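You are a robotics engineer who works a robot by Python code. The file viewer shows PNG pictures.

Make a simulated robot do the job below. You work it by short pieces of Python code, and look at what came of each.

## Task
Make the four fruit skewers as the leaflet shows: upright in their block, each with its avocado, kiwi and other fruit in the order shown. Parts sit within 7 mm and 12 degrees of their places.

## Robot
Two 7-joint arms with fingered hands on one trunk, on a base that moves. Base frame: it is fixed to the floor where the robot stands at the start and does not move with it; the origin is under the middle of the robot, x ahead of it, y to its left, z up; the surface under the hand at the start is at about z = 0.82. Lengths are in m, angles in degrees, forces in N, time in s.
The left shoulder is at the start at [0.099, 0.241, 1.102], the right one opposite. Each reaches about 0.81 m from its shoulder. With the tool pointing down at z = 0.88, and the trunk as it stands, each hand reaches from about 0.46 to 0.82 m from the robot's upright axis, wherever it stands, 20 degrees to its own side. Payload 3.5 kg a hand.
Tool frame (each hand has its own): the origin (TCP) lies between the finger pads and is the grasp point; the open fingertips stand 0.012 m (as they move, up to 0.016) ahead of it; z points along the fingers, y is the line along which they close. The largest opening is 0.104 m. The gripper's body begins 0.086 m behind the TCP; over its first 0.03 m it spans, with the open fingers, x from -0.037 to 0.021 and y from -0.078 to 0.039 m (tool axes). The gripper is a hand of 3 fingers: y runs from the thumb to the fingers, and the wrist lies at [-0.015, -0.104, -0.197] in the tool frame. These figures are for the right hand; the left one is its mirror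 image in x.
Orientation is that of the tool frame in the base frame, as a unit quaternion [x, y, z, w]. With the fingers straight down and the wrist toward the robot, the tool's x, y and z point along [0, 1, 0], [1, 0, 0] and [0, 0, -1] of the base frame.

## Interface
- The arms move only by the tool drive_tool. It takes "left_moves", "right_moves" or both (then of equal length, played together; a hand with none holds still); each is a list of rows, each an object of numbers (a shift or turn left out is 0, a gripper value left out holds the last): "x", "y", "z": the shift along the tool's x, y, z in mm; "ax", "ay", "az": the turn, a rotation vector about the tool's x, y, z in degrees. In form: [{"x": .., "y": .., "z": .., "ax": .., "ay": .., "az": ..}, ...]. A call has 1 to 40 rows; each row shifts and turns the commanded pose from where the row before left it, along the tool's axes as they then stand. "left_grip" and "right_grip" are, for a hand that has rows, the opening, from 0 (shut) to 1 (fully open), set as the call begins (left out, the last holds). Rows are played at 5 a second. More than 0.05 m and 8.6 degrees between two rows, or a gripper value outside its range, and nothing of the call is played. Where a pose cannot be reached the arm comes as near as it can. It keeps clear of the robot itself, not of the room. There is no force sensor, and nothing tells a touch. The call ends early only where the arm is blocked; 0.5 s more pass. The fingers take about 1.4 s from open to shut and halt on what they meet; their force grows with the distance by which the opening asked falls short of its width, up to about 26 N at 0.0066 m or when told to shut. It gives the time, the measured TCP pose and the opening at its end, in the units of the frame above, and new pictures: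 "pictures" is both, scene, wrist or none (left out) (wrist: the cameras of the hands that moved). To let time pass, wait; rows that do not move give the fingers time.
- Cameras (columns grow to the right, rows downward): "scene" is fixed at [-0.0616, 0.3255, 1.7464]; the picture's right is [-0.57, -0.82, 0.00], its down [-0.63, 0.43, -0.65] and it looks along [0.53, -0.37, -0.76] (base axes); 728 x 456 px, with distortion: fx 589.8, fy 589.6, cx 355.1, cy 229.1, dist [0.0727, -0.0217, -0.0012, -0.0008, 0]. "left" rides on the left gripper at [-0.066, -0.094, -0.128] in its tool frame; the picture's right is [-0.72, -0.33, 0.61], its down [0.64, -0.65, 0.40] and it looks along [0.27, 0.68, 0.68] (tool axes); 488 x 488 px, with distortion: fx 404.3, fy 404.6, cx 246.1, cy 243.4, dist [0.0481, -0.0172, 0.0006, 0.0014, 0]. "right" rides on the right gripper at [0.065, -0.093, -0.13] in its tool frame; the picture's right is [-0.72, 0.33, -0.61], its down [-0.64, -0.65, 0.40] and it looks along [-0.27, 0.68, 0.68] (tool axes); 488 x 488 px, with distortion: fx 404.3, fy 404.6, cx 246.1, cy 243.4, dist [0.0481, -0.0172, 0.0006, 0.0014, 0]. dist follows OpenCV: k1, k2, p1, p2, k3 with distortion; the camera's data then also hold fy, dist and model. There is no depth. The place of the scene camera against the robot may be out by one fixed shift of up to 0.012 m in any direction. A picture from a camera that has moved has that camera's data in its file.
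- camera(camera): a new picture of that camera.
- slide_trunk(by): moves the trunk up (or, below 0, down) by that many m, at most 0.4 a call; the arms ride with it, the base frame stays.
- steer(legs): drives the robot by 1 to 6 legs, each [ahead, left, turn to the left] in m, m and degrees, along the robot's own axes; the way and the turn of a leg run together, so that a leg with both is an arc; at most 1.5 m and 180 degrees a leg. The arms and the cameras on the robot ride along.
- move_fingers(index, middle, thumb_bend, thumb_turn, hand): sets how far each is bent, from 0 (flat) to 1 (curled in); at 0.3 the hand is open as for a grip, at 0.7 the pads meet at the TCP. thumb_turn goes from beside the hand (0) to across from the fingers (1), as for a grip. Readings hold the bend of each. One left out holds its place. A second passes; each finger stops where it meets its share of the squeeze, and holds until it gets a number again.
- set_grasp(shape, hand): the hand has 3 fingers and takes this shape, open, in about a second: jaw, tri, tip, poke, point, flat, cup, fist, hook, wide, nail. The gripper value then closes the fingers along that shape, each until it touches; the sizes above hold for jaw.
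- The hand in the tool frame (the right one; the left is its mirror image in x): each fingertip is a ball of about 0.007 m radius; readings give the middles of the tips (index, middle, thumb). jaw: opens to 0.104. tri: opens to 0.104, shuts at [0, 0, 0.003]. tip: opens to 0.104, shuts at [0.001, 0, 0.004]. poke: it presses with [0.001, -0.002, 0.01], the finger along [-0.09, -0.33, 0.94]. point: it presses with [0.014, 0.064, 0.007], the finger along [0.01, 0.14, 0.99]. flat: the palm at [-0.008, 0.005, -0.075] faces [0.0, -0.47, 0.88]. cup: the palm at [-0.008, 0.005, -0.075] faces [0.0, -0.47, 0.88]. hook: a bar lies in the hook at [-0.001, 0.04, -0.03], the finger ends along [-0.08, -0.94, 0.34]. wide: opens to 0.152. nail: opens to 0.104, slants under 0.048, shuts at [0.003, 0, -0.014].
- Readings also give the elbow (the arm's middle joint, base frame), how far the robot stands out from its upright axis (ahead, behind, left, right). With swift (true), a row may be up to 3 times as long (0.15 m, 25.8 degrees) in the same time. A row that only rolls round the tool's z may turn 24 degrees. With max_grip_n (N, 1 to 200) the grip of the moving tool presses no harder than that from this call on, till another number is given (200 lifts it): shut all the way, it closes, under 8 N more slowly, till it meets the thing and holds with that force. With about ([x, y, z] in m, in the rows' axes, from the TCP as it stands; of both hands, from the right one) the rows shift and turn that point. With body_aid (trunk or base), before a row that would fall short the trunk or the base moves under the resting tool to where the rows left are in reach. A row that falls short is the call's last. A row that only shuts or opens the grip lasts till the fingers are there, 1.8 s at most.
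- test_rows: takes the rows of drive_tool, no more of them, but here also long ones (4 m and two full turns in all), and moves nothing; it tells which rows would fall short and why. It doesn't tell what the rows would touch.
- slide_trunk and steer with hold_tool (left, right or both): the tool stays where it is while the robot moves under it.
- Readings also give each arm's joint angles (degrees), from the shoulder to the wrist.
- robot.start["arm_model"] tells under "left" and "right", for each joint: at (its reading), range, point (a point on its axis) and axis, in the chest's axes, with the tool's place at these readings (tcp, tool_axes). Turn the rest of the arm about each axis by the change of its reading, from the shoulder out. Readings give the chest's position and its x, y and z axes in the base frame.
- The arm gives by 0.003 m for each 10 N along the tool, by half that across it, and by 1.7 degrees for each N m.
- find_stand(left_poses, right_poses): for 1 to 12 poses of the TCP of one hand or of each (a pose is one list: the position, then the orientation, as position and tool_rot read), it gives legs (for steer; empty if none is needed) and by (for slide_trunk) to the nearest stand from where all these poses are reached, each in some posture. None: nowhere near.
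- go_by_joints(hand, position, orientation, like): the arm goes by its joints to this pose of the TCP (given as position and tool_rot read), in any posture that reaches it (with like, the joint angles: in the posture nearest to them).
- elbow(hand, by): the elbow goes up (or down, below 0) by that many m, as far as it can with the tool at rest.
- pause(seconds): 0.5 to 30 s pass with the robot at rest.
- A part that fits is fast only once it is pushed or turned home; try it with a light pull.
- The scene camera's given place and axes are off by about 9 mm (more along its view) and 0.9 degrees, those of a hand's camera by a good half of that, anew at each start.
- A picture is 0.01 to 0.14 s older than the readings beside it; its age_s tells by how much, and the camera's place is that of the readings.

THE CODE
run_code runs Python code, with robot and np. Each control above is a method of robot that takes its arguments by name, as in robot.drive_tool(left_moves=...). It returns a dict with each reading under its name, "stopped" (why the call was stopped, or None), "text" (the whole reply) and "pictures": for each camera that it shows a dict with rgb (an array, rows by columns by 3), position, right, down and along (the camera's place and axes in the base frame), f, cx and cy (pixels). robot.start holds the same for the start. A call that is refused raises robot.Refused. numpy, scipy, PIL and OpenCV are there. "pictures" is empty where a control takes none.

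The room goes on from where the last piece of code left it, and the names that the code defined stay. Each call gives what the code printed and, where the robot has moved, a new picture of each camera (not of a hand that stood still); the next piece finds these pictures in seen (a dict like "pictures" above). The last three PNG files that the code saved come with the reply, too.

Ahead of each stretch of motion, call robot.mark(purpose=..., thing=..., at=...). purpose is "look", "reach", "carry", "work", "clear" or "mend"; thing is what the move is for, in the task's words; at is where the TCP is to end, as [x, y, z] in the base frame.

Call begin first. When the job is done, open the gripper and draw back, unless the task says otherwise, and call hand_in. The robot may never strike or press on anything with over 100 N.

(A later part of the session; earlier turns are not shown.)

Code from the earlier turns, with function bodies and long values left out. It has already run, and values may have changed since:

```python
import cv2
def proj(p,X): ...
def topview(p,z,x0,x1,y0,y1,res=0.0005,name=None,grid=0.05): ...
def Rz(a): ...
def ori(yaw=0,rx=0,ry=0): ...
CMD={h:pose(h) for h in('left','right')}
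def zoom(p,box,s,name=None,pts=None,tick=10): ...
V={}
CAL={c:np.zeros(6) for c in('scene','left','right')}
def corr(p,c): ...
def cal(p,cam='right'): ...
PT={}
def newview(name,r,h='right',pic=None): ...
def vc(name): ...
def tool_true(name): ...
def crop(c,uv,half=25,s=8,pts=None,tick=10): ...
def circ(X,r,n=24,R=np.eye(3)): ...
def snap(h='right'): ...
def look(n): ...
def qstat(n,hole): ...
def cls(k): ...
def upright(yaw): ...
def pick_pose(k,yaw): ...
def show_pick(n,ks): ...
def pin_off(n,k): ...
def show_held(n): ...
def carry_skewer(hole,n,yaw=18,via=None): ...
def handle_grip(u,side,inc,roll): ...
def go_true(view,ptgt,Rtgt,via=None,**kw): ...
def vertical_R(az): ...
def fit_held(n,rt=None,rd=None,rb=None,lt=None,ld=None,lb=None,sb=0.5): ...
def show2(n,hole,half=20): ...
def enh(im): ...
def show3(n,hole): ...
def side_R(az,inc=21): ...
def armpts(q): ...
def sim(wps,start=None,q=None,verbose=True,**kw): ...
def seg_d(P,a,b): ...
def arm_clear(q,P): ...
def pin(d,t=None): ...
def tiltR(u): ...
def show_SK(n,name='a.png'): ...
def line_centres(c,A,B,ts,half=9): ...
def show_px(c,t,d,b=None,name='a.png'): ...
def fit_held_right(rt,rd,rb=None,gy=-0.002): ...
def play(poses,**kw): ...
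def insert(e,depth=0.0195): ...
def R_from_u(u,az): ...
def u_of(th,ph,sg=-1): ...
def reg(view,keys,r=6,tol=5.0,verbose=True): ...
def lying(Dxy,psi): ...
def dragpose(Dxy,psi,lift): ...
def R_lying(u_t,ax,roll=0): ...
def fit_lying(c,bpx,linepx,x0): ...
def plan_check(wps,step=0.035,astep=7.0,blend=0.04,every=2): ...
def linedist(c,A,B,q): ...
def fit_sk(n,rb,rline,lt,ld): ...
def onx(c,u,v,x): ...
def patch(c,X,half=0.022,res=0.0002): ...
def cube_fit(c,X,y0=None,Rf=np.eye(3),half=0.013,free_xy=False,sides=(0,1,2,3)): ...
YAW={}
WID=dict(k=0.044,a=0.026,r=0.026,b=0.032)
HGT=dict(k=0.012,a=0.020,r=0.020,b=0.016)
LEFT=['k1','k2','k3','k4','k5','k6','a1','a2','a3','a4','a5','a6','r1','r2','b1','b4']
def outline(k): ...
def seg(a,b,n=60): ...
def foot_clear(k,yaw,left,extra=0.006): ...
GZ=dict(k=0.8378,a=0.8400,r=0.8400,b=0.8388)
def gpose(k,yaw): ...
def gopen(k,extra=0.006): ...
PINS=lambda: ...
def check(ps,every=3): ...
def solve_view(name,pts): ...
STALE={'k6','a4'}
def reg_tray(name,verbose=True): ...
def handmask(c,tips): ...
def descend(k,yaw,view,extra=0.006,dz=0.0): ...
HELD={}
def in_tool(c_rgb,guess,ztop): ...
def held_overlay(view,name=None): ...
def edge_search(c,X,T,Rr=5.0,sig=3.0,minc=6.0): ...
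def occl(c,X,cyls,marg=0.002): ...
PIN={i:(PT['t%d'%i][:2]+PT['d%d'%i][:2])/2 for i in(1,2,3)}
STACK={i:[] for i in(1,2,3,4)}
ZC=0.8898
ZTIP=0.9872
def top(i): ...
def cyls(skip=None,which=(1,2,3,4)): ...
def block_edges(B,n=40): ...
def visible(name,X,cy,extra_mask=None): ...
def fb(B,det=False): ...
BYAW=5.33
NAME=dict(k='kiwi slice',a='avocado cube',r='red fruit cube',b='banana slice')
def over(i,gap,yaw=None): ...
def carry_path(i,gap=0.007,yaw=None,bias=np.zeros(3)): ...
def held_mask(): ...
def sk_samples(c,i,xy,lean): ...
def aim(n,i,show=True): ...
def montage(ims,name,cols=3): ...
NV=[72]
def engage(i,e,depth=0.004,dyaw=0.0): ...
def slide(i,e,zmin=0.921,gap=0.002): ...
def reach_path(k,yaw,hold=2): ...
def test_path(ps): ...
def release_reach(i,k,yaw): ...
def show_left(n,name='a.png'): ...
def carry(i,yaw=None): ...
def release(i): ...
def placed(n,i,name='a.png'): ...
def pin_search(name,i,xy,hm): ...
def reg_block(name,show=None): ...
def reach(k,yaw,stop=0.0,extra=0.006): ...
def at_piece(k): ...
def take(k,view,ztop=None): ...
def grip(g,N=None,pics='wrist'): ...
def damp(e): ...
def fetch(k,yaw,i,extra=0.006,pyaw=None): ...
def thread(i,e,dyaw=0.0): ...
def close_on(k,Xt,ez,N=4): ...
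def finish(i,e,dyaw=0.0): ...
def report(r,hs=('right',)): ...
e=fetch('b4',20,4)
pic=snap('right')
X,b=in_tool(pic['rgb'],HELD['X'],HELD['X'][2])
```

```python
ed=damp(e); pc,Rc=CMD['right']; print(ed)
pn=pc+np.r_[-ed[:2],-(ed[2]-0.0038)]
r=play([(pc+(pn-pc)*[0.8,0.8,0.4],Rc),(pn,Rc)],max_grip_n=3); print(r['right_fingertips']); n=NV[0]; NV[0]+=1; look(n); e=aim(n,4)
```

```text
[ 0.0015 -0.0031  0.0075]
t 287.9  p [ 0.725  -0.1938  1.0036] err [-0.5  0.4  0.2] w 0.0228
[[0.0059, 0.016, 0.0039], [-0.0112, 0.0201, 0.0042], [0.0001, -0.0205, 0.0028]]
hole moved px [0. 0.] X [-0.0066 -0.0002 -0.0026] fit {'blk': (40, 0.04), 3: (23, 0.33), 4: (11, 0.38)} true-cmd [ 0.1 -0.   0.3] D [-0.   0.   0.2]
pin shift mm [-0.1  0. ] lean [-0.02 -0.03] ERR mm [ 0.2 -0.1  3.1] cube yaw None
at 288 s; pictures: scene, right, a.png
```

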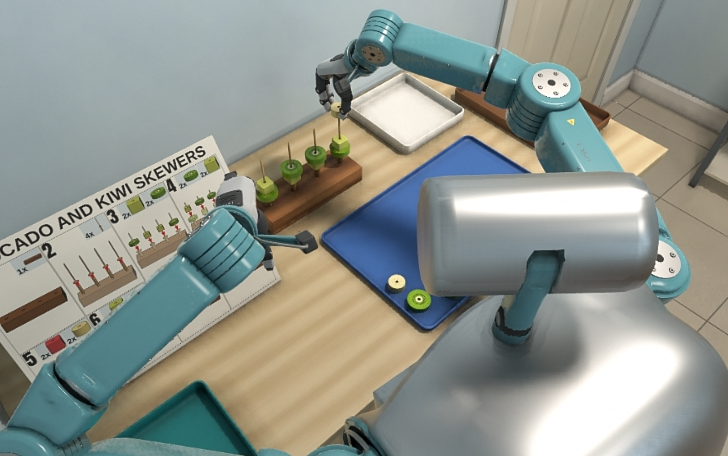

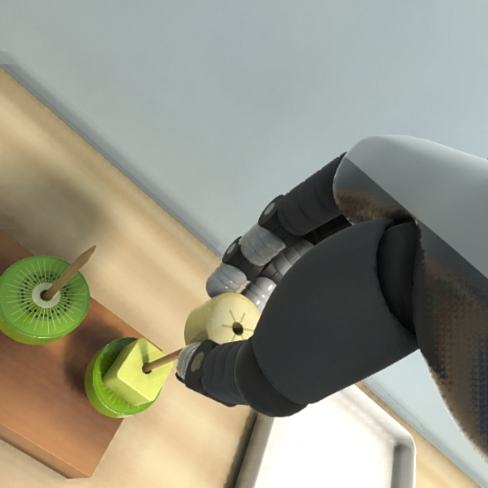

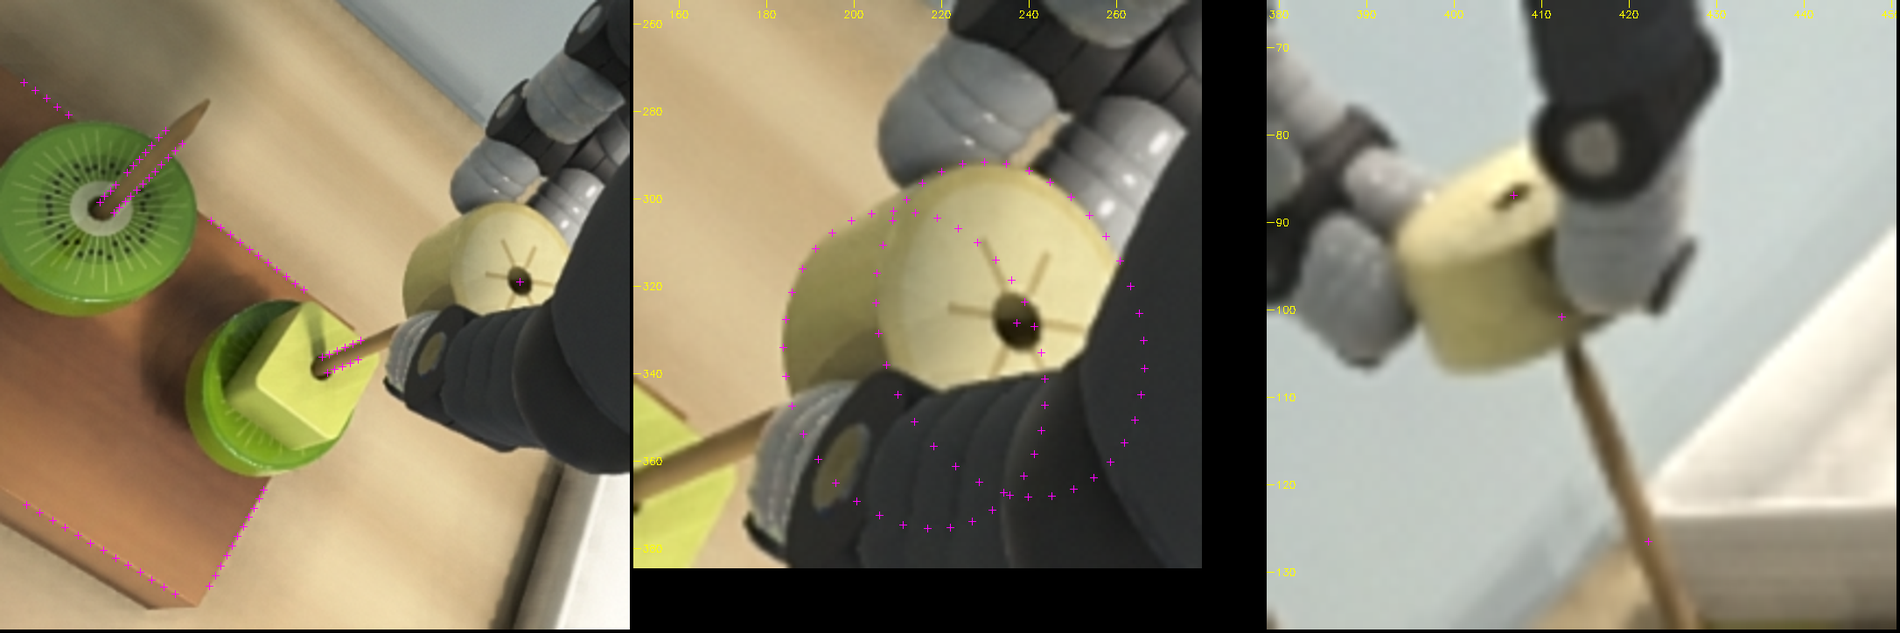

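```python
def engage(i,e,depth=0.004,dyaw=0.0):
    pc,Rc=CMD['right']; d=np.r_[-e[:2],0]; tot=e[2]+depth; hx=pc+Rc@HELD['X']; Rn=Rz(dyaw)@Rc; pn=hx-Rn@HELD['X']+d
    robot.mark(purpose='work',thing=NAME[HELD['k'][0]]+' threaded on skewer %d'%i,at=np.r_[pn[:2],max(0.921,top(i)+0.015)].round(4).tolist())
    zs=(0.002,e[2]-0.002,e[2]+0.001,tot) if e[2]>0.005 else (e[2]*0.5,e[2]+0.001,tot)
    r=play([(pn-[0,0,z],Rn) for z in zs]); n=NV[0]; NV[0]+=1; look(n); return n
e[2]=max(e[2],0.0031)
n=finish(4,e)
print(foot_clear('r1',YAW['r1'],LEFT))
e=fetch('r1',YAW['r1'],3)
```

```text
t 288.8  p [ 0.7266 -0.1949  0.9952] err [ 0.9 -0.4 -1. ] w 0.0228
hole moved px [0. 0.] X [-0.0066 -0.0002 -0.0026] fit {'blk': (41, 0.07), 3: (21, 0.36), 4: (6, 0.26)} true-cmd [-0.7 -0.5 -0.2] D [ 0.1  1.  -1. ]
pin shift mm [-0.1 -0. ] lean [-0.   -0.01] ERR mm [-0.4 -0.9 -4.5] cube yaw None
slide 0.0592 left to fall 0.002
t 290.1  p [ 0.725  -0.1918  0.937 ] err [-1.   2.6 -0.1] w 0.0228
t 292.7  p [ 0.7272 -0.1938  1.0099] err [ 1.2  0.6 -0.1] w 0.0406
skewer 4 shift [-0.  0.] lean [-0.01 -0.02]
top colour [253.  243.5 187. ] {1: ['k4', 'a6'], 2: ['a4', 'k3'], 3: ['a2', 'k2'], 4: ['k1', 'a1', 'b4']}
(17, 'a3')
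rows 13 pin clr 0.075 joint margin 47 q [ 95  68 -92  95  98 -45 -19] ok
t 295.6  p [ 0.5632 -0.3257  0.8392] err [ 1.6  1.8 -0.5] w 0.0382
r125 true [ 0.5629 -0.326   0.8397] true-cmd mm [ 1.3  1.5 -0. ] [ 0.21 -0.29  0.01]
piece in tool [-0.0014 -0.0015 -0.0053] seen True TCP z err -0.0003
t 297.0  p [ 0.5613 -0.3286  0.8395] err [-0.3 -1.1 -0.2] w 0.022
tips [[0.0056, 0.0169, 0.0043], [-0.0111, 0.0181, 0.0035], [0.0007, -0.0202, 0.003]] [0.62, 0.62, 0.61, 1.0]
r126 true [ 0.5616 -0.3272  0.8398] true-cmd mm [0.  0.3 0.1] [ 0.18 -0.26  0.11]
hole in tool [-0.0018 -0.0012 -0.0052] [231.64, 321.67, 12.2] pad mid y -0.00135
yaw in tool 0.9
rows 15 pin clr 0.071 joint margin 41 q [114  19 -91  57  77 -67  35] ok
t 300.5  p [ 0.722  -0.1337  1.0085] err [0.3 1.1 0. ] w 0.0235
[[0.0056, 0.0169, 0.0043], [-0.0112, 0.0171, 0.0044], [0.0007, -0.0202, 0.003]]
hole moved px [0.1 0. ] X [-0.0019 -0.0012 -0.0052] fit {'blk': (26, 0.09), 2: (20, 0.23), 3: (16, 0.37), 4: (7, 0.3)} true-cmd [ 0.   0.5 -0.3] D [ 0.2 -0.1  0.1]
pin shift mm [-0.   0.1] lean [0.01 0.01] ERR mm [0.6 0.3 6.2] cube yaw 5.0
at 300 s; pictures: scene, right, b.png, a.png
```

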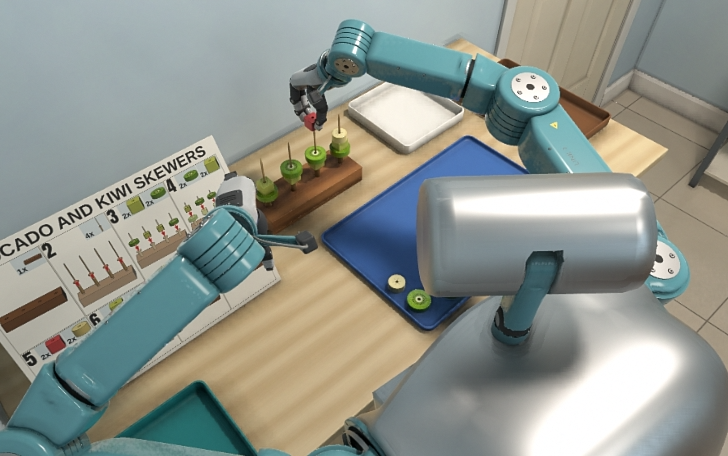

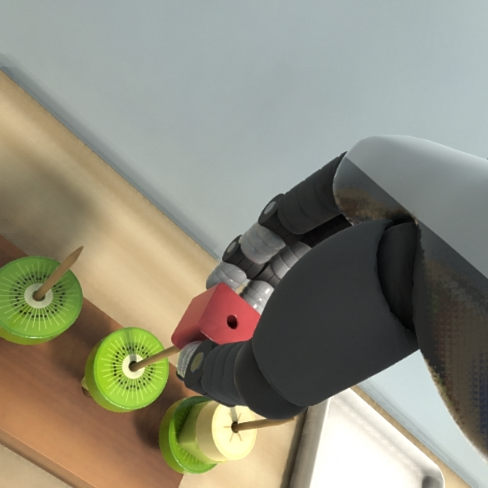

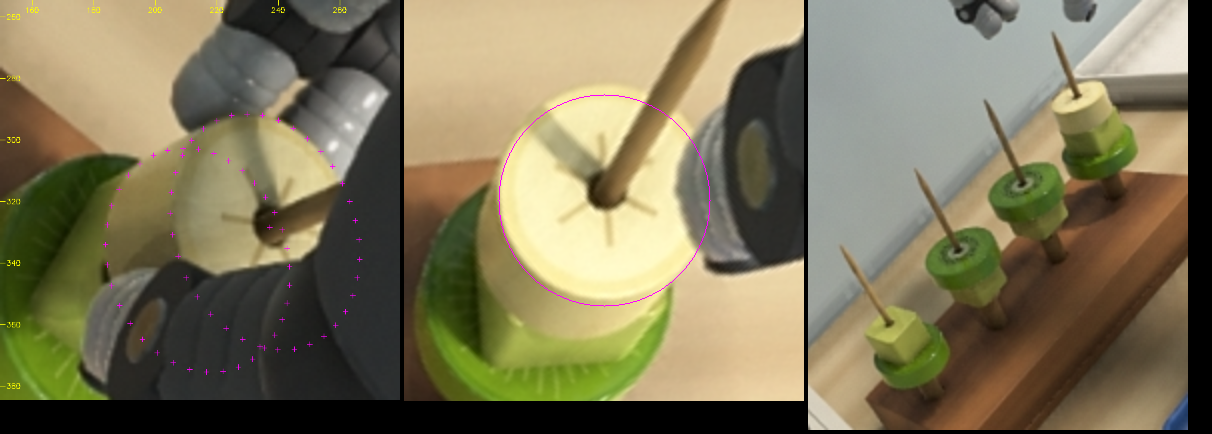

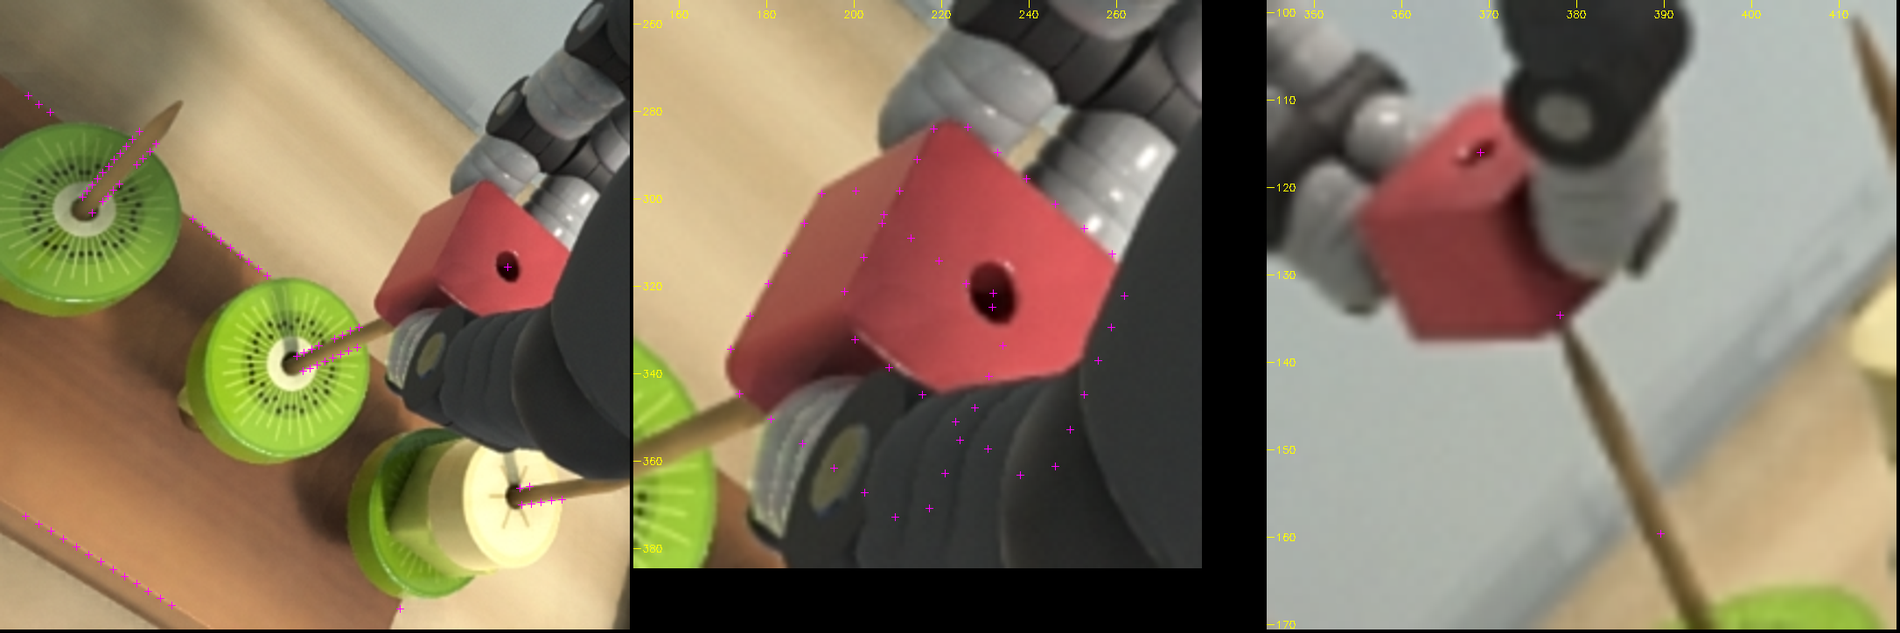

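```python
slide.__defaults__=(0.921,0.003)
n=finish(3,e)
print(foot_clear('r2',YAW['r2'],LEFT))
e=fetch('r2',YAW['r2'],2)
```

```text
t 301.5  p [ 0.721  -0.133   0.9982] err [-0.5  2.2  0.3] w 0.0235
hole moved px [ 0.2 -0.5] X [-0.0019 -0.001  -0.0052] fit {'blk': (28, 0.08), 2: (21, 0.24), 3: (11, 0.29)} true-cmd [-0.9  1.4  0.9] D [ 0.4 -0.2 -0.8]
pin shift mm [-0.1  0.1] lean [-0.01 -0.01] ERR mm [-0.2  0.9 -3.2] cube yaw 4.9
slide 0.0589 left to fall 0.003
t 302.9  p [ 0.7222 -0.135   0.9386] err [ 0.6  0.5 -0.4] w 0.0239
t 305.4  p [ 0.7223 -0.1332  1.0095] err [ 0.7  2.3 -0.5] w 0.0375
skewer 3 shift [0.  0.1] lean [0.02 0.03]
cube yaw 5.1 off -0.2
top colour [222.   94.   93.5] {1: ['k4', 'a6'], 2: ['a4', 'k3'], 3: ['a2', 'k2', 'r1'], 4: ['k1', 'a1', 'b4']}
(17, 'holder')
rows 15 pin clr 0.076 joint margin 7 q [ 101   76 -103  135   69  -44   15] ok
t 308.9  p [ 0.4156 -0.2174  0.8404] err [0.5 0.8 0.7] w 0.0374
{'k5': [-0.1, -0.3], 'r2': [0.2, 0.2], 'b1': [0.1, -0.1]}
  stale k6 [ 0.3507 -0.1867  0.8369] [ 0.  -0.1  0. ]
r131 true [ 0.4154 -0.2172  0.8407] true-cmd mm [0.4 1.1 1. ] [-0.01 -0.04  0.03]
piece in tool [-0.0021 -0.001  -0.0042] seen True TCP z err 0.0007
t 310.2  p [ 0.4154 -0.2188  0.8409] err [ 0.3 -0.6  1.2] w 0.0216
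tips [[0.0063, 0.0184, 0.0039], [-0.0113, 0.018, 0.0045], [-0.0003, -0.0198, 0.0028]] [0.61, 0.61, 0.61, 1.0]
  stale k6 [ 0.3506 -0.187   0.8369] [-0.1 -0.4  0. ]
r132 true [ 0.415  -0.2183  0.8409] true-cmd mm [-0.  -0.   1.2] [-0.03 -0.03  0.07]
hole in tool [-0.0023 -0.0007 -0.0041] [231.48, 322.06, 12.2] pad mid y -0.0008
yaw in tool 1.2
rows 17 pin clr 0.073 joint margin 8 q [114  10 -91  53  76 -69  40] ok
t 314.0  p [ 0.714  -0.0707  1.0104] err [-0.9  0.4  0.8] w 0.0214
[[0.0063, 0.0177, 0.0035], [-0.0111, 0.0166, 0.0044], [-0.0003, -0.0198, 0.0028]]
hole moved px [-0.9  1.4] X [-0.0022 -0.0015 -0.0041] fit {'blk': (30, 0.05), 1: (22, 0.44), 2: (13, 0.25)} true-cmd [-1.3  0.4  0.6] D [0.1 0.3 0.3]
pin shift mm [0. 0.] lean [ 0.   -0.01] ERR mm [-1.7  0.4  7.1] cube yaw 3.5
at 314 s; pictures: scene, right, b.png, a.png
```

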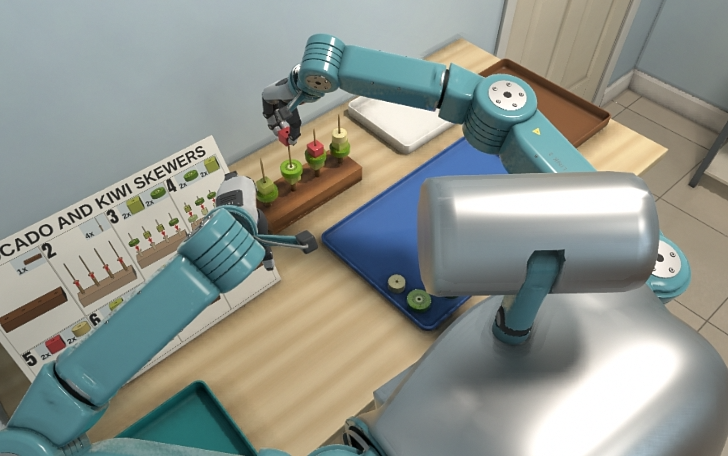

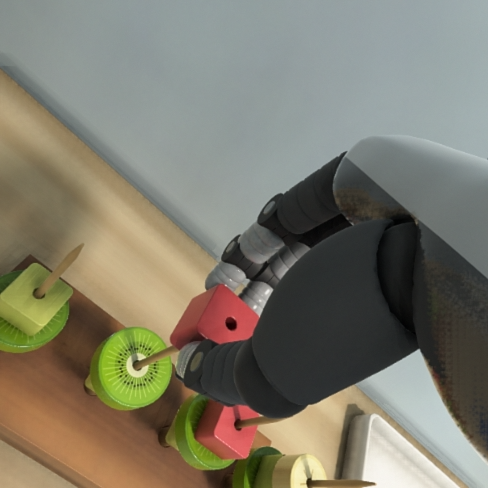

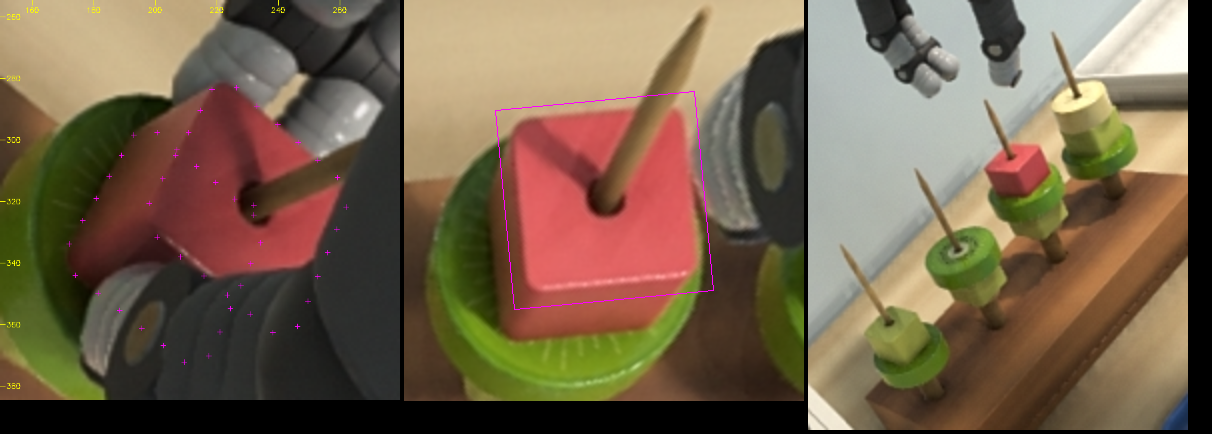

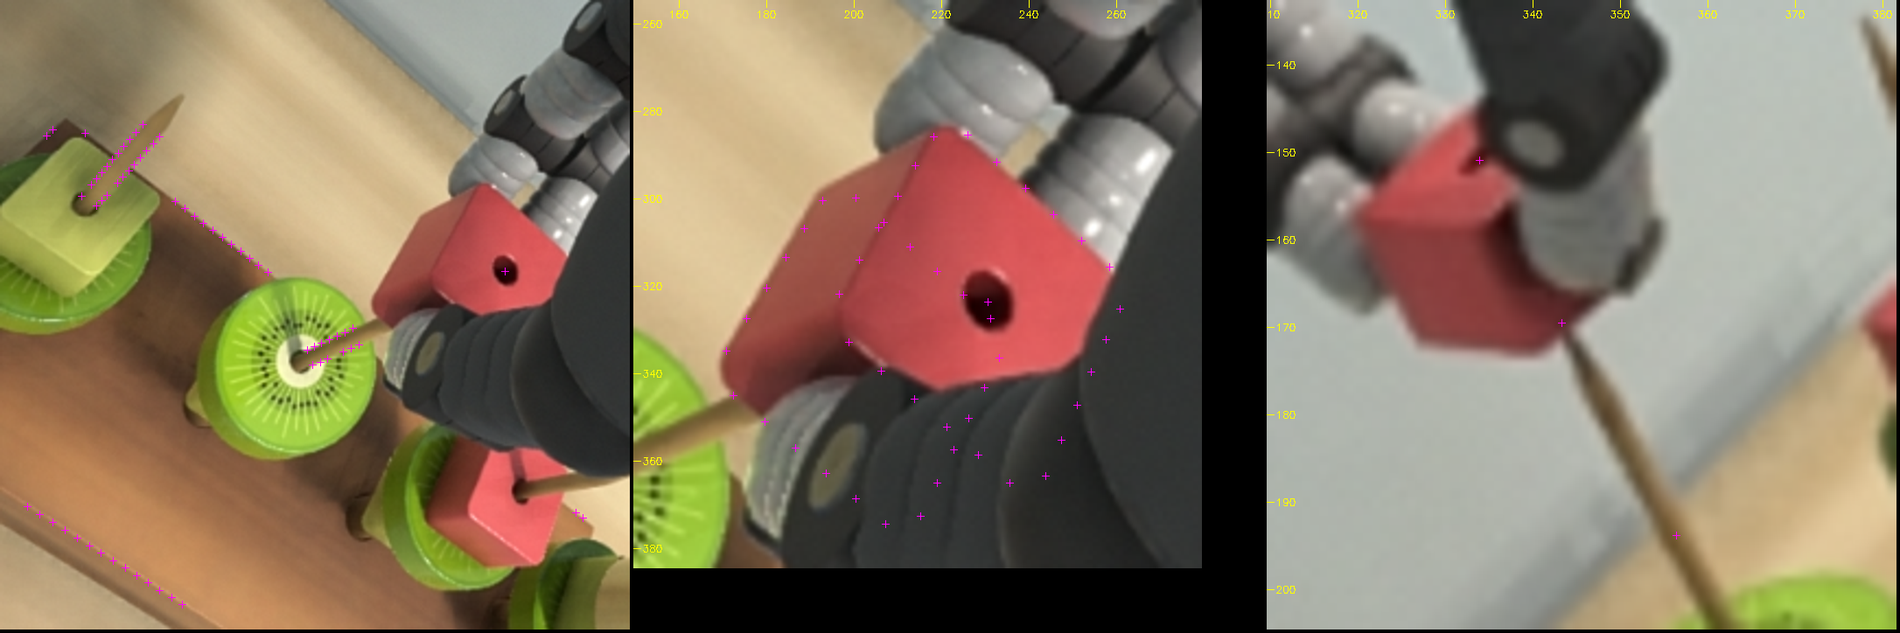

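```python
n=finish(2,e)
STALE.clear()
XT=dict(k=-0.0012,b=-0.0010,a=-0.0025,r=-0.0025)
def gpose(k,yaw):
    R=ori(yaw); return np.r_[PT[k][:2],GZ[k[0]]]-R[:,0]*XT[k[0]]+[-0.0003,-0.0007,0],R
def close_on(k,Xt,ez,N=None):
    N=N or (3 if k[0] in 'kb' else 4)
    assert abs(Xt[0]-XT[k[0]])<0.0045 and abs(Xt[1])<0.0045
    pc,Rc=CMD['right']; d=np.array([Xt[0]-XT[k[0]],Xt[1],ez]); d[np.abs(d)<np.array([0.0016 if k[0]=='b' else 0.0025,0.003,0.0015 if k[0]=='k' else 0.0025])]=0
    if d.any():
        print('adjust',d.round(4)); play([(pc+Rc@d*0.8,Rc)])
    r=grip(0,N=N,pics=None); n=NV[0]; NV[0]+=1; name='r%d'%n; newview(name,r,'right',snap('right')); take(k,name,None if d[2] else Xt[2]); return n
print([(y,foot_clear('b1',y,LEFT)) for y in(70,75,80,90)])
e=fetch('b1',80,1)
```

```text
t 315.1  p [ 0.7152 -0.072   0.9985] err [-0.9 -0.4 -0.2] w 0.0214
hole moved px [0. 0.] X [-0.0022 -0.0015 -0.0041] fit {'blk': (27, 0.16), 1: (23, 0.32), 2: (10, 0.32)} true-cmd [-0.4 -0.3  0.4] D [ 0.3 -0.8 -0.4]
pin shift mm [-0.  0.] lean [-0.01 -0.02] ERR mm [ 0.5 -0.8 -4. ] cube yaw 3.5
slide 0.0583 left to fall 0.003
t 317.2  p [ 0.717  -0.0716  0.9411] err [ 1.2 -0.2  0.8] w 0.0214
t 319.6  p [ 0.7156 -0.0718  1.0106] err [-0.2 -0.4  0.6] w 0.0368
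skewer 2 shift [-0.1 -0.2] lean [-0.03 -0.06]
cube yaw 19.5 off 14.2
top colour [227.5  95.5  96. ] {1: ['k4', 'a6'], 2: ['a4', 'k3', 'r2'], 3: ['a2', 'k2', 'r1'], 4: ['k1', 'a1', 'b4']}
Traceback (most recent call last):
  File "code191", line 1, in <module>
    n=finish(2,e)
  File "code181", line 16, in finish
    assert (col[0]>1.4*col[1]) if k=='r' else (col[1]>0.9*col[0]); assert y is None or abs(y-BYAW)<8
                                                                          ^^^^^^^^^^^^^^^^^^^^^^^^^^
AssertionError
at 320 s; pictures: scene, right, b.png
```

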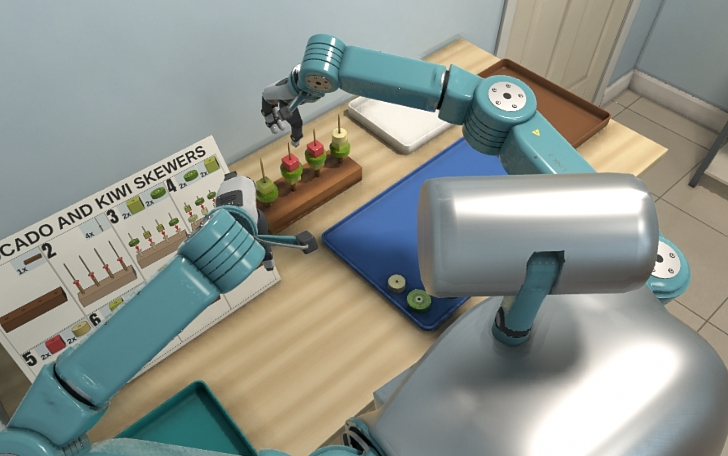

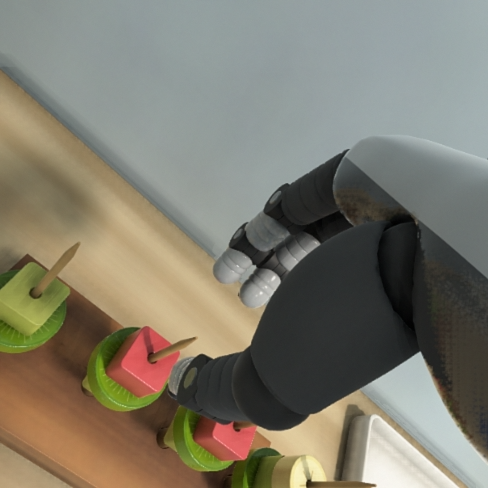

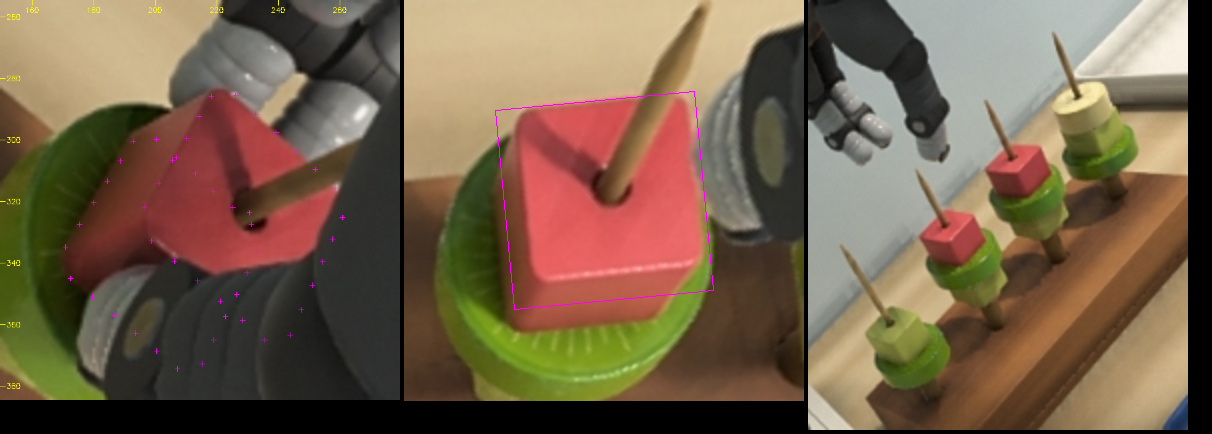

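```python
n=NV[0]-1; c=vc('r%d'%n); cl=dict(corr(V['l65']['p'],CAL['left']+V['l65']['D'])); cl['rgb']=V['l%d'%n]['p']['rgb']
def cube_pts(X,y):
    t=np.linspace(-0.011,0.011,5); s=np.vstack([np.c_[t,t*0+0.013],np.c_[t,t*0-0.013],np.c_[t*0+0.013,t],np.c_[t*0-0.013,t]]); return X+np.c_[s,0*s[:,0]]@Rz(y).T
def stack_pts(i):
    P=[np.r_[PIN[i],ZTIP][None]]; z=ZC
    for k in STACK[i]:
        z+=HGT[k[0]]; X=np.r_[PIN[i],z]; P.append(cube_pts(X,BYAW) if k[0] in 'ar' else circ(X,WID[k[0]]/2,20))
    return np.vstack(P+[X[None]])
montage([crop(cl,proj(cl,np.r_[PIN[i],0.935]),42,7,proj(cl,stack_pts(i)),10) for i in(2,3,4)],'a.png')
best=max(((cube_fit(c,np.r_[PIN[2],top(2)]+[dx,dy,0],BYAW),dx,dy) for dx in np.arange(-3,3.1,0.5)*1e-3 for dy in np.arange(-2,2.1,0.5)*1e-3),key=lambda t:t[0][1]); print(best)
```

```text
((19.422597986186233, 1.2863655090332031), np.float64(-0.0005), np.float64(0.001))
at 320 s; pictures: a.png
```

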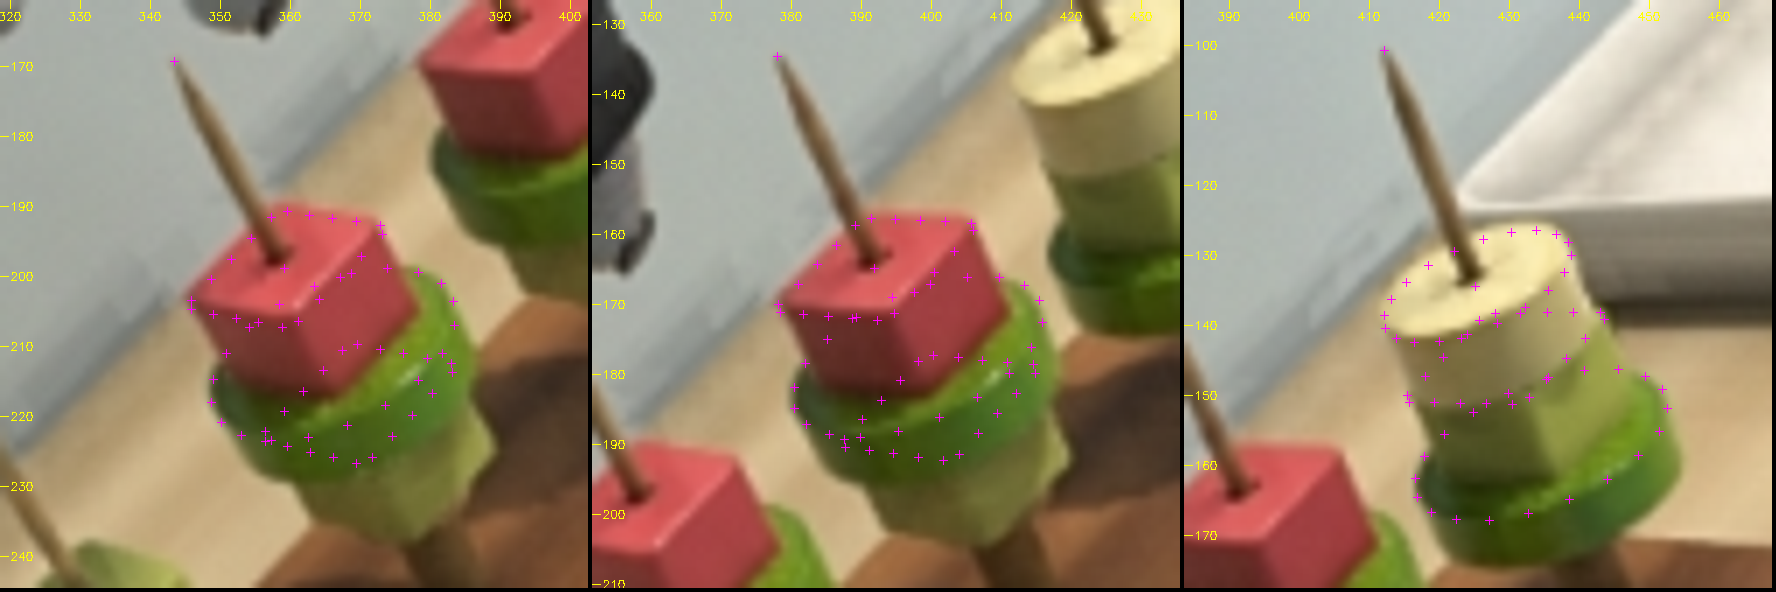

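```python
def square_fit(c,X,y0):
    im=cv2.GaussianBlur(np.asarray(c['rgb']).astype(np.float32),(0,0),0.6); t=np.linspace(-0.009,0.009,19); best=(-1,)
    g=lambda P:cv2.remap(im,P[...,0].astype(np.float32),P[...,1].astype(np.float32),cv2.INTER_LINEAR)
    offs=np.arange(0.009,0.0171,0.00025)
    for y in np.arange(y0-20,y0+20.1,0.5):
        sc=[]
        for k in range(4):
            a=np.radians(y+90*k); n=np.array([np.cos(a),np.sin(a),0]); e=np.array([-np.sin(a),np.cos(a),0]); P=X+offs[:,None,None]*n+t[None,:,None]*e
            sc.append(np.linalg.norm(g(proj(c,P-n*0.0004))-g(proj(c,P+n*0.0004)),axis=2).mean(1))
        a=np.sqrt(sc[0])+np.sqrt(sc[2][::-1]); b=np.sqrt(sc[1])+np.sqrt(sc[3][::-1]); s=a.max()+b.max()
        if s>best[0]: best=(s,y,offs[a.argmax()]-0.013,offs[b.argmax()]-0.013)
    return best
print(square_fit(c,np.r_[PIN[2],top(2)],BYAW))
print(square_fit(vc('r130'),np.r_[PIN[3],top(3)],BYAW))
def placed(n,i,name='a.png'):
    v='r%d'%n; XY,LE,info,pts=reg_block(v); c=vc(v); k=STACK[i][-1]; X=np.r_[XY[i],top(i)+0.001]
    print('skewer',i,'shift',((XY[i]-PIN[i])*1000).round(1),'lean',np.degrees(LE[i]).round(2)); PIN[i]=XY[i].copy(); y=None
    im=patch(c,X,0.03,0.00015).copy()
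    if k[0] in 'ar':
        y=square_fit(c,X,BYAW)[1]; print('cube yaw',round(y,1),'off',round(y-BYAW,1))
        Q=np.array([[1,1],[1,-1],[-1,-1],[-1,1]])*0.015@Rz(BYAW)[:2,:2].T; cv2.polylines(im,[np.c_[200-Q[:,1]/0.00015,200-Q[:,0]/0.00015].round().astype(np.int32)],True,(255,0,255),1)
    else: cv2.circle(im,(200,200),int(WID[k[0]]/2/0.00015),(255,0,255),1)
    return im,y
```

```text
(np.float32(28.857584), np.float64(6.83), np.float64(0.001750000000000005), np.float64(-0.0012499999999999976))
(np.float32(29.50093), np.float64(5.83), np.float64(0.0002500000000000037), np.float64(-0.00024999999999999675))
at 320 s; pictures: none, as the robot has not moved
```

```python
STALE.clear(); slide.__defaults__=(0.921,0.004)
XT=dict(k=-0.0012,b=-0.0010,a=-0.0025,r=-0.0025)
def gpose(k,yaw):
    R=ori(yaw); return np.r_[PT[k][:2],GZ[k[0]]]-R[:,0]*XT[k[0]]+[-0.0003,-0.0007,0],R
def close_on(k,Xt,ez,N=None):
    N=N or (3 if k[0] in 'kb' else 4)
    assert abs(Xt[0]-XT[k[0]])<0.0045 and abs(Xt[1])<0.0045
    pc,Rc=CMD['right']; d=np.array([Xt[0]-XT[k[0]],Xt[1],ez]); d[np.abs(d)<np.array([0.0016 if k[0]=='b' else 0.0025,0.003,0.0015 if k[0]=='k' else 0.0025])]=0
    if d.any():
        print('adjust',d.round(4)); play([(pc+Rc@d*0.8,Rc)])
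    r=grip(0,N=N,pics=None); n=NV[0]; NV[0]+=1; name='r%d'%n; newview(name,r,'right',snap('right')); take(k,name,None if d[2] else Xt[2]); return n
print([(y,foot_clear('b1',y,LEFT)) for y in(70,75,80,90)])
e=fetch('b1',80,1)
```

```text
[(70, (12, 'k5')), (75, (14, 'k5')), (80, (16, 'k5')), (90, (20, 'k5'))]
rows 16 pin clr 0.076 joint margin 18 q [ 94  54 -94 125  86 -48 -11] ok
t 323.3  p [ 0.4137 -0.1063  0.8447] err [-0.1  3.9  6.2] w 0.043
{'k5': [0.1, -0.1], 'b1': [-0.1, 0.4]}
r137 true [ 0.4144 -0.1068  0.8445] true-cmd mm [0.7 3.4 6. ] [ 1.17 -0.33  0.15]
piece in tool [-0.0005 -0.0023  0.0037] seen True TCP z err 0.0057
adjust [0.     0.     0.0057]
t 324.0  p [ 0.4134 -0.1058  0.8444] err [-0.4  4.4 10.5] w 0.0415
t 325.2  p [ 0.4139 -0.105   0.8432] err [0.1 5.2 9.3] w 0.0281
tips [[0.0064, 0.025, 0.0036], [-0.0109, 0.0174, 0.0053], [0.0005, -0.0218, 0.0034]] [0.57, 0.61, 0.6, 1.0]
r138 true [ 0.4153 -0.1042  0.844 ] true-cmd mm [ 1.5  6.1 10.1] [ 1.94 -0.43  0.08]
hole in tool [-0.0004 -0.0014  0.0032] [217.14, 325.31, 12.3] pad mid y -0.0003
rows 17 pin clr 0.076 joint margin 18 q [116  -1 -93  43  77 -69  42] ok
t 328.9  p [ 0.7113 -0.0062  1.0122] err [ 1.2  2.5 -0.7] w 0.0259
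[[0.0065, 0.023, 0.0037], [-0.0109, 0.0174, 0.0053], [-0.0007, -0.0207, 0.0035]]
hole moved px [ 0.9 -1.6] X [-0.0005 -0.0005  0.0032] fit {'blk': (52, 0.12), 1: (17, 0.47), 2: (4, 0.26)} true-cmd [-0.4  1.4  0.1] D [-0.5  0.7 -0.9]
pin shift mm [-0.  0.] lean [-0.03 -0.05] ERR mm [1.  1.4 6.6] cube yaw None
at 329 s; pictures: scene, right, a.png
```

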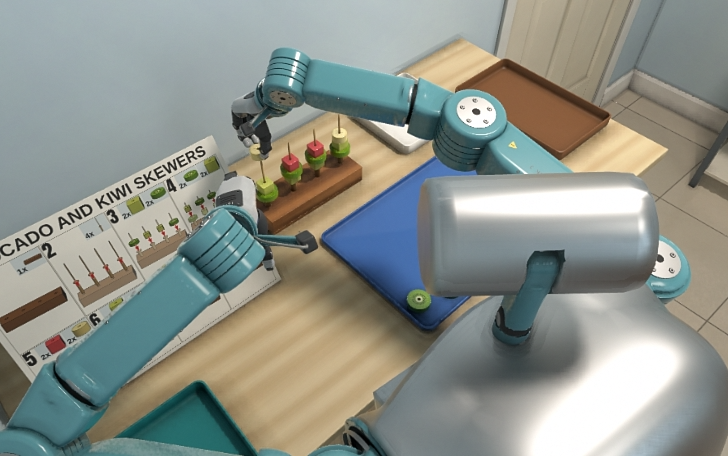

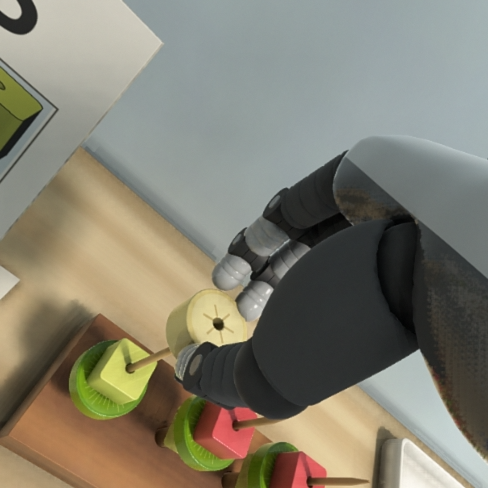

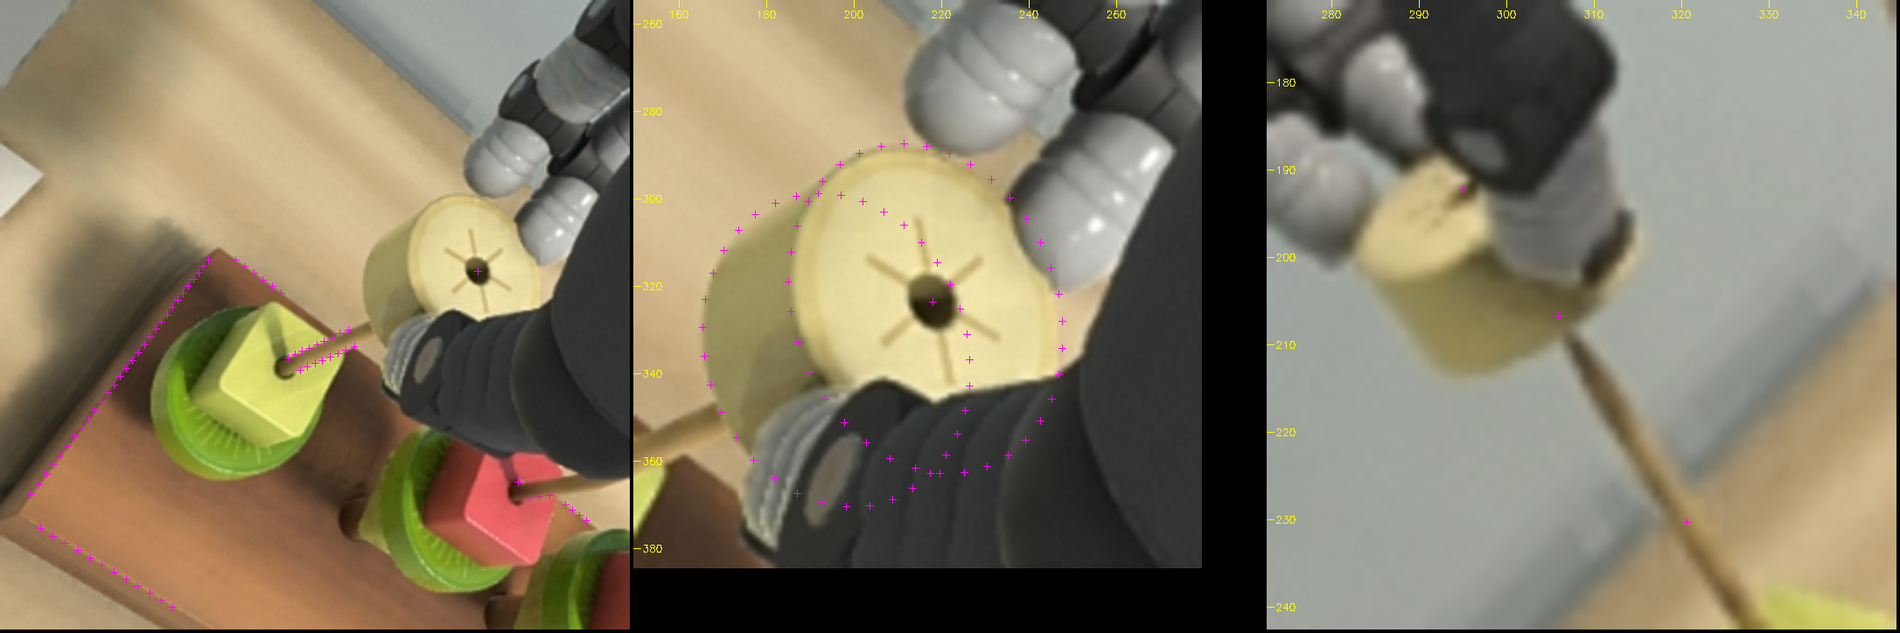

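```python
p,R=tool_true('r138'); dn=R.T@np.array([0,0,-1.]); print('slice axis in tool',dn)
p2,R2_=tool_true('r%d'%(NV[0]-1)); dxy=(R2_@(dn-[0,0,1])*0.016); print('bottom offset mm',dxy*1000)
c=vc('r137'); print([(p+R@np.array(t)).round(4) for t in V['r138']['r']['right_fingertips']])
sc=cal(seen['scene'],'scene'); s0=cal(V['s16']['p'],'scene')
montage([zoom(c,(100,150,380,430),2,None,None,0),topview(sc,0.831,0.29,0.62,-0.25,0.0,0.0006,None,0.05),topview(s0,0.831,0.29,0.62,-0.25,0.0,0.0006,None,0.05)],'a.png')
```

```text
slice axis in tool [ 0.0015 -0.0346  0.9994]
bottom offset mm [-0.5529 -0.0264  0.0105]
[array([ 0.4133, -0.0783,  0.8412]), array([ 0.429 , -0.0887,  0.8393]), array([ 0.4111, -0.1254,  0.8398])]
at 329 s; pictures: a.png
```

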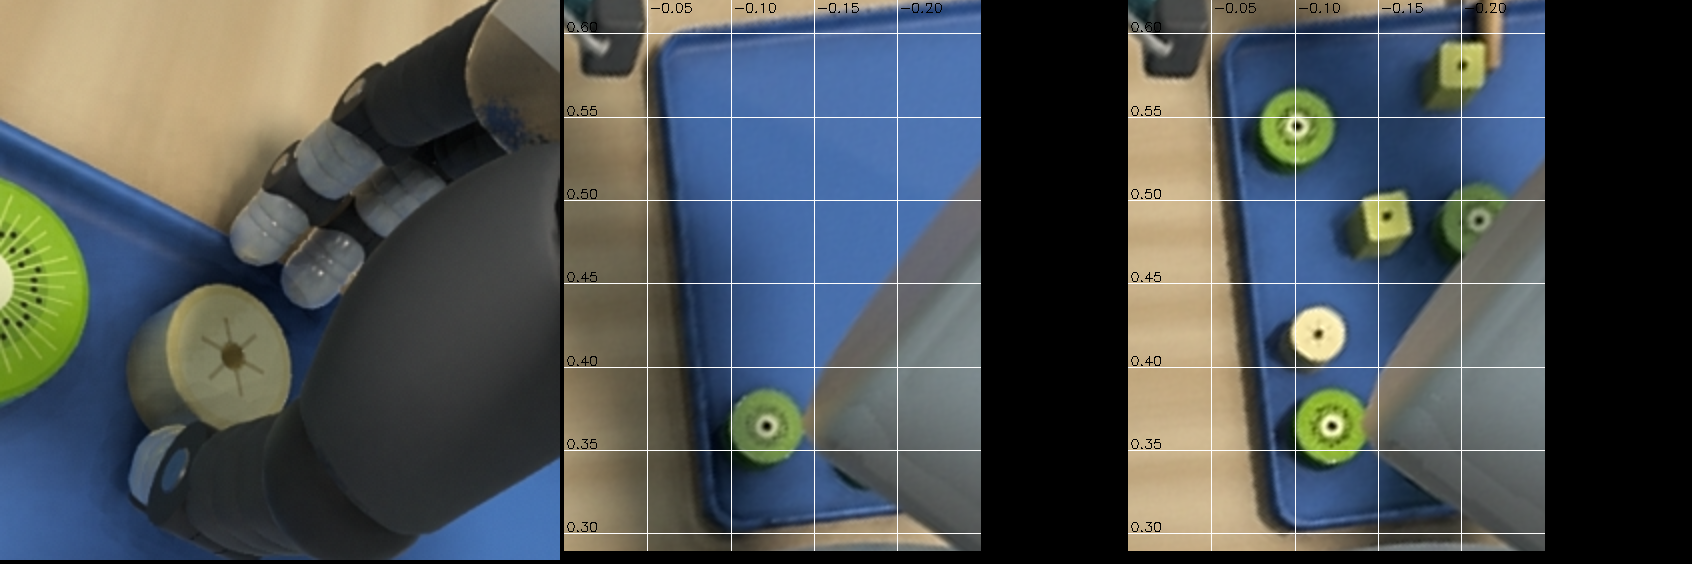

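```python
e=e+np.r_[dxy[:2],0]*0.8; print(e)
n=finish(1,e)
```

```text
[0.0006 0.0014 0.0066]
t 330.0  p [ 0.7099 -0.0087  1.0016] err [ 0.2  0.9 -0.6] w 0.0259
hole moved px [-0.1  0. ] X [-0.0004 -0.0005  0.0032] fit {'blk': (49, 0.11), 1: (12, 0.44)} true-cmd [ 0.4  0.5 -0.6] D [ 0.1  0.5 -0.2]
pin shift mm [0.  0.1] lean [-0.01 -0.02] ERR mm [ 1.3 -0.4 -4.8] cube yaw None
slide 0.0571 left to fall 0.004
t 331.5  p [ 0.7103 -0.0085  0.9453] err [1.1 0.9 0.2] w 0.0259
t 333.9  p [ 0.7087 -0.0076  1.0082] err [-0.5  1.8 -1.8] w 0.0438
skewer 1 shift [-0.1 -0.2] lean [0.03 0.03]
top colour [248.  236.  174.5] {1: ['k4', 'a6', 'b1'], 2: ['a4', 'k3', 'r2'], 3: ['a2', 'k2', 'r1'], 4: ['k1', 'a1', 'b4']}
at 334 s; pictures: scene, right, b.png
```

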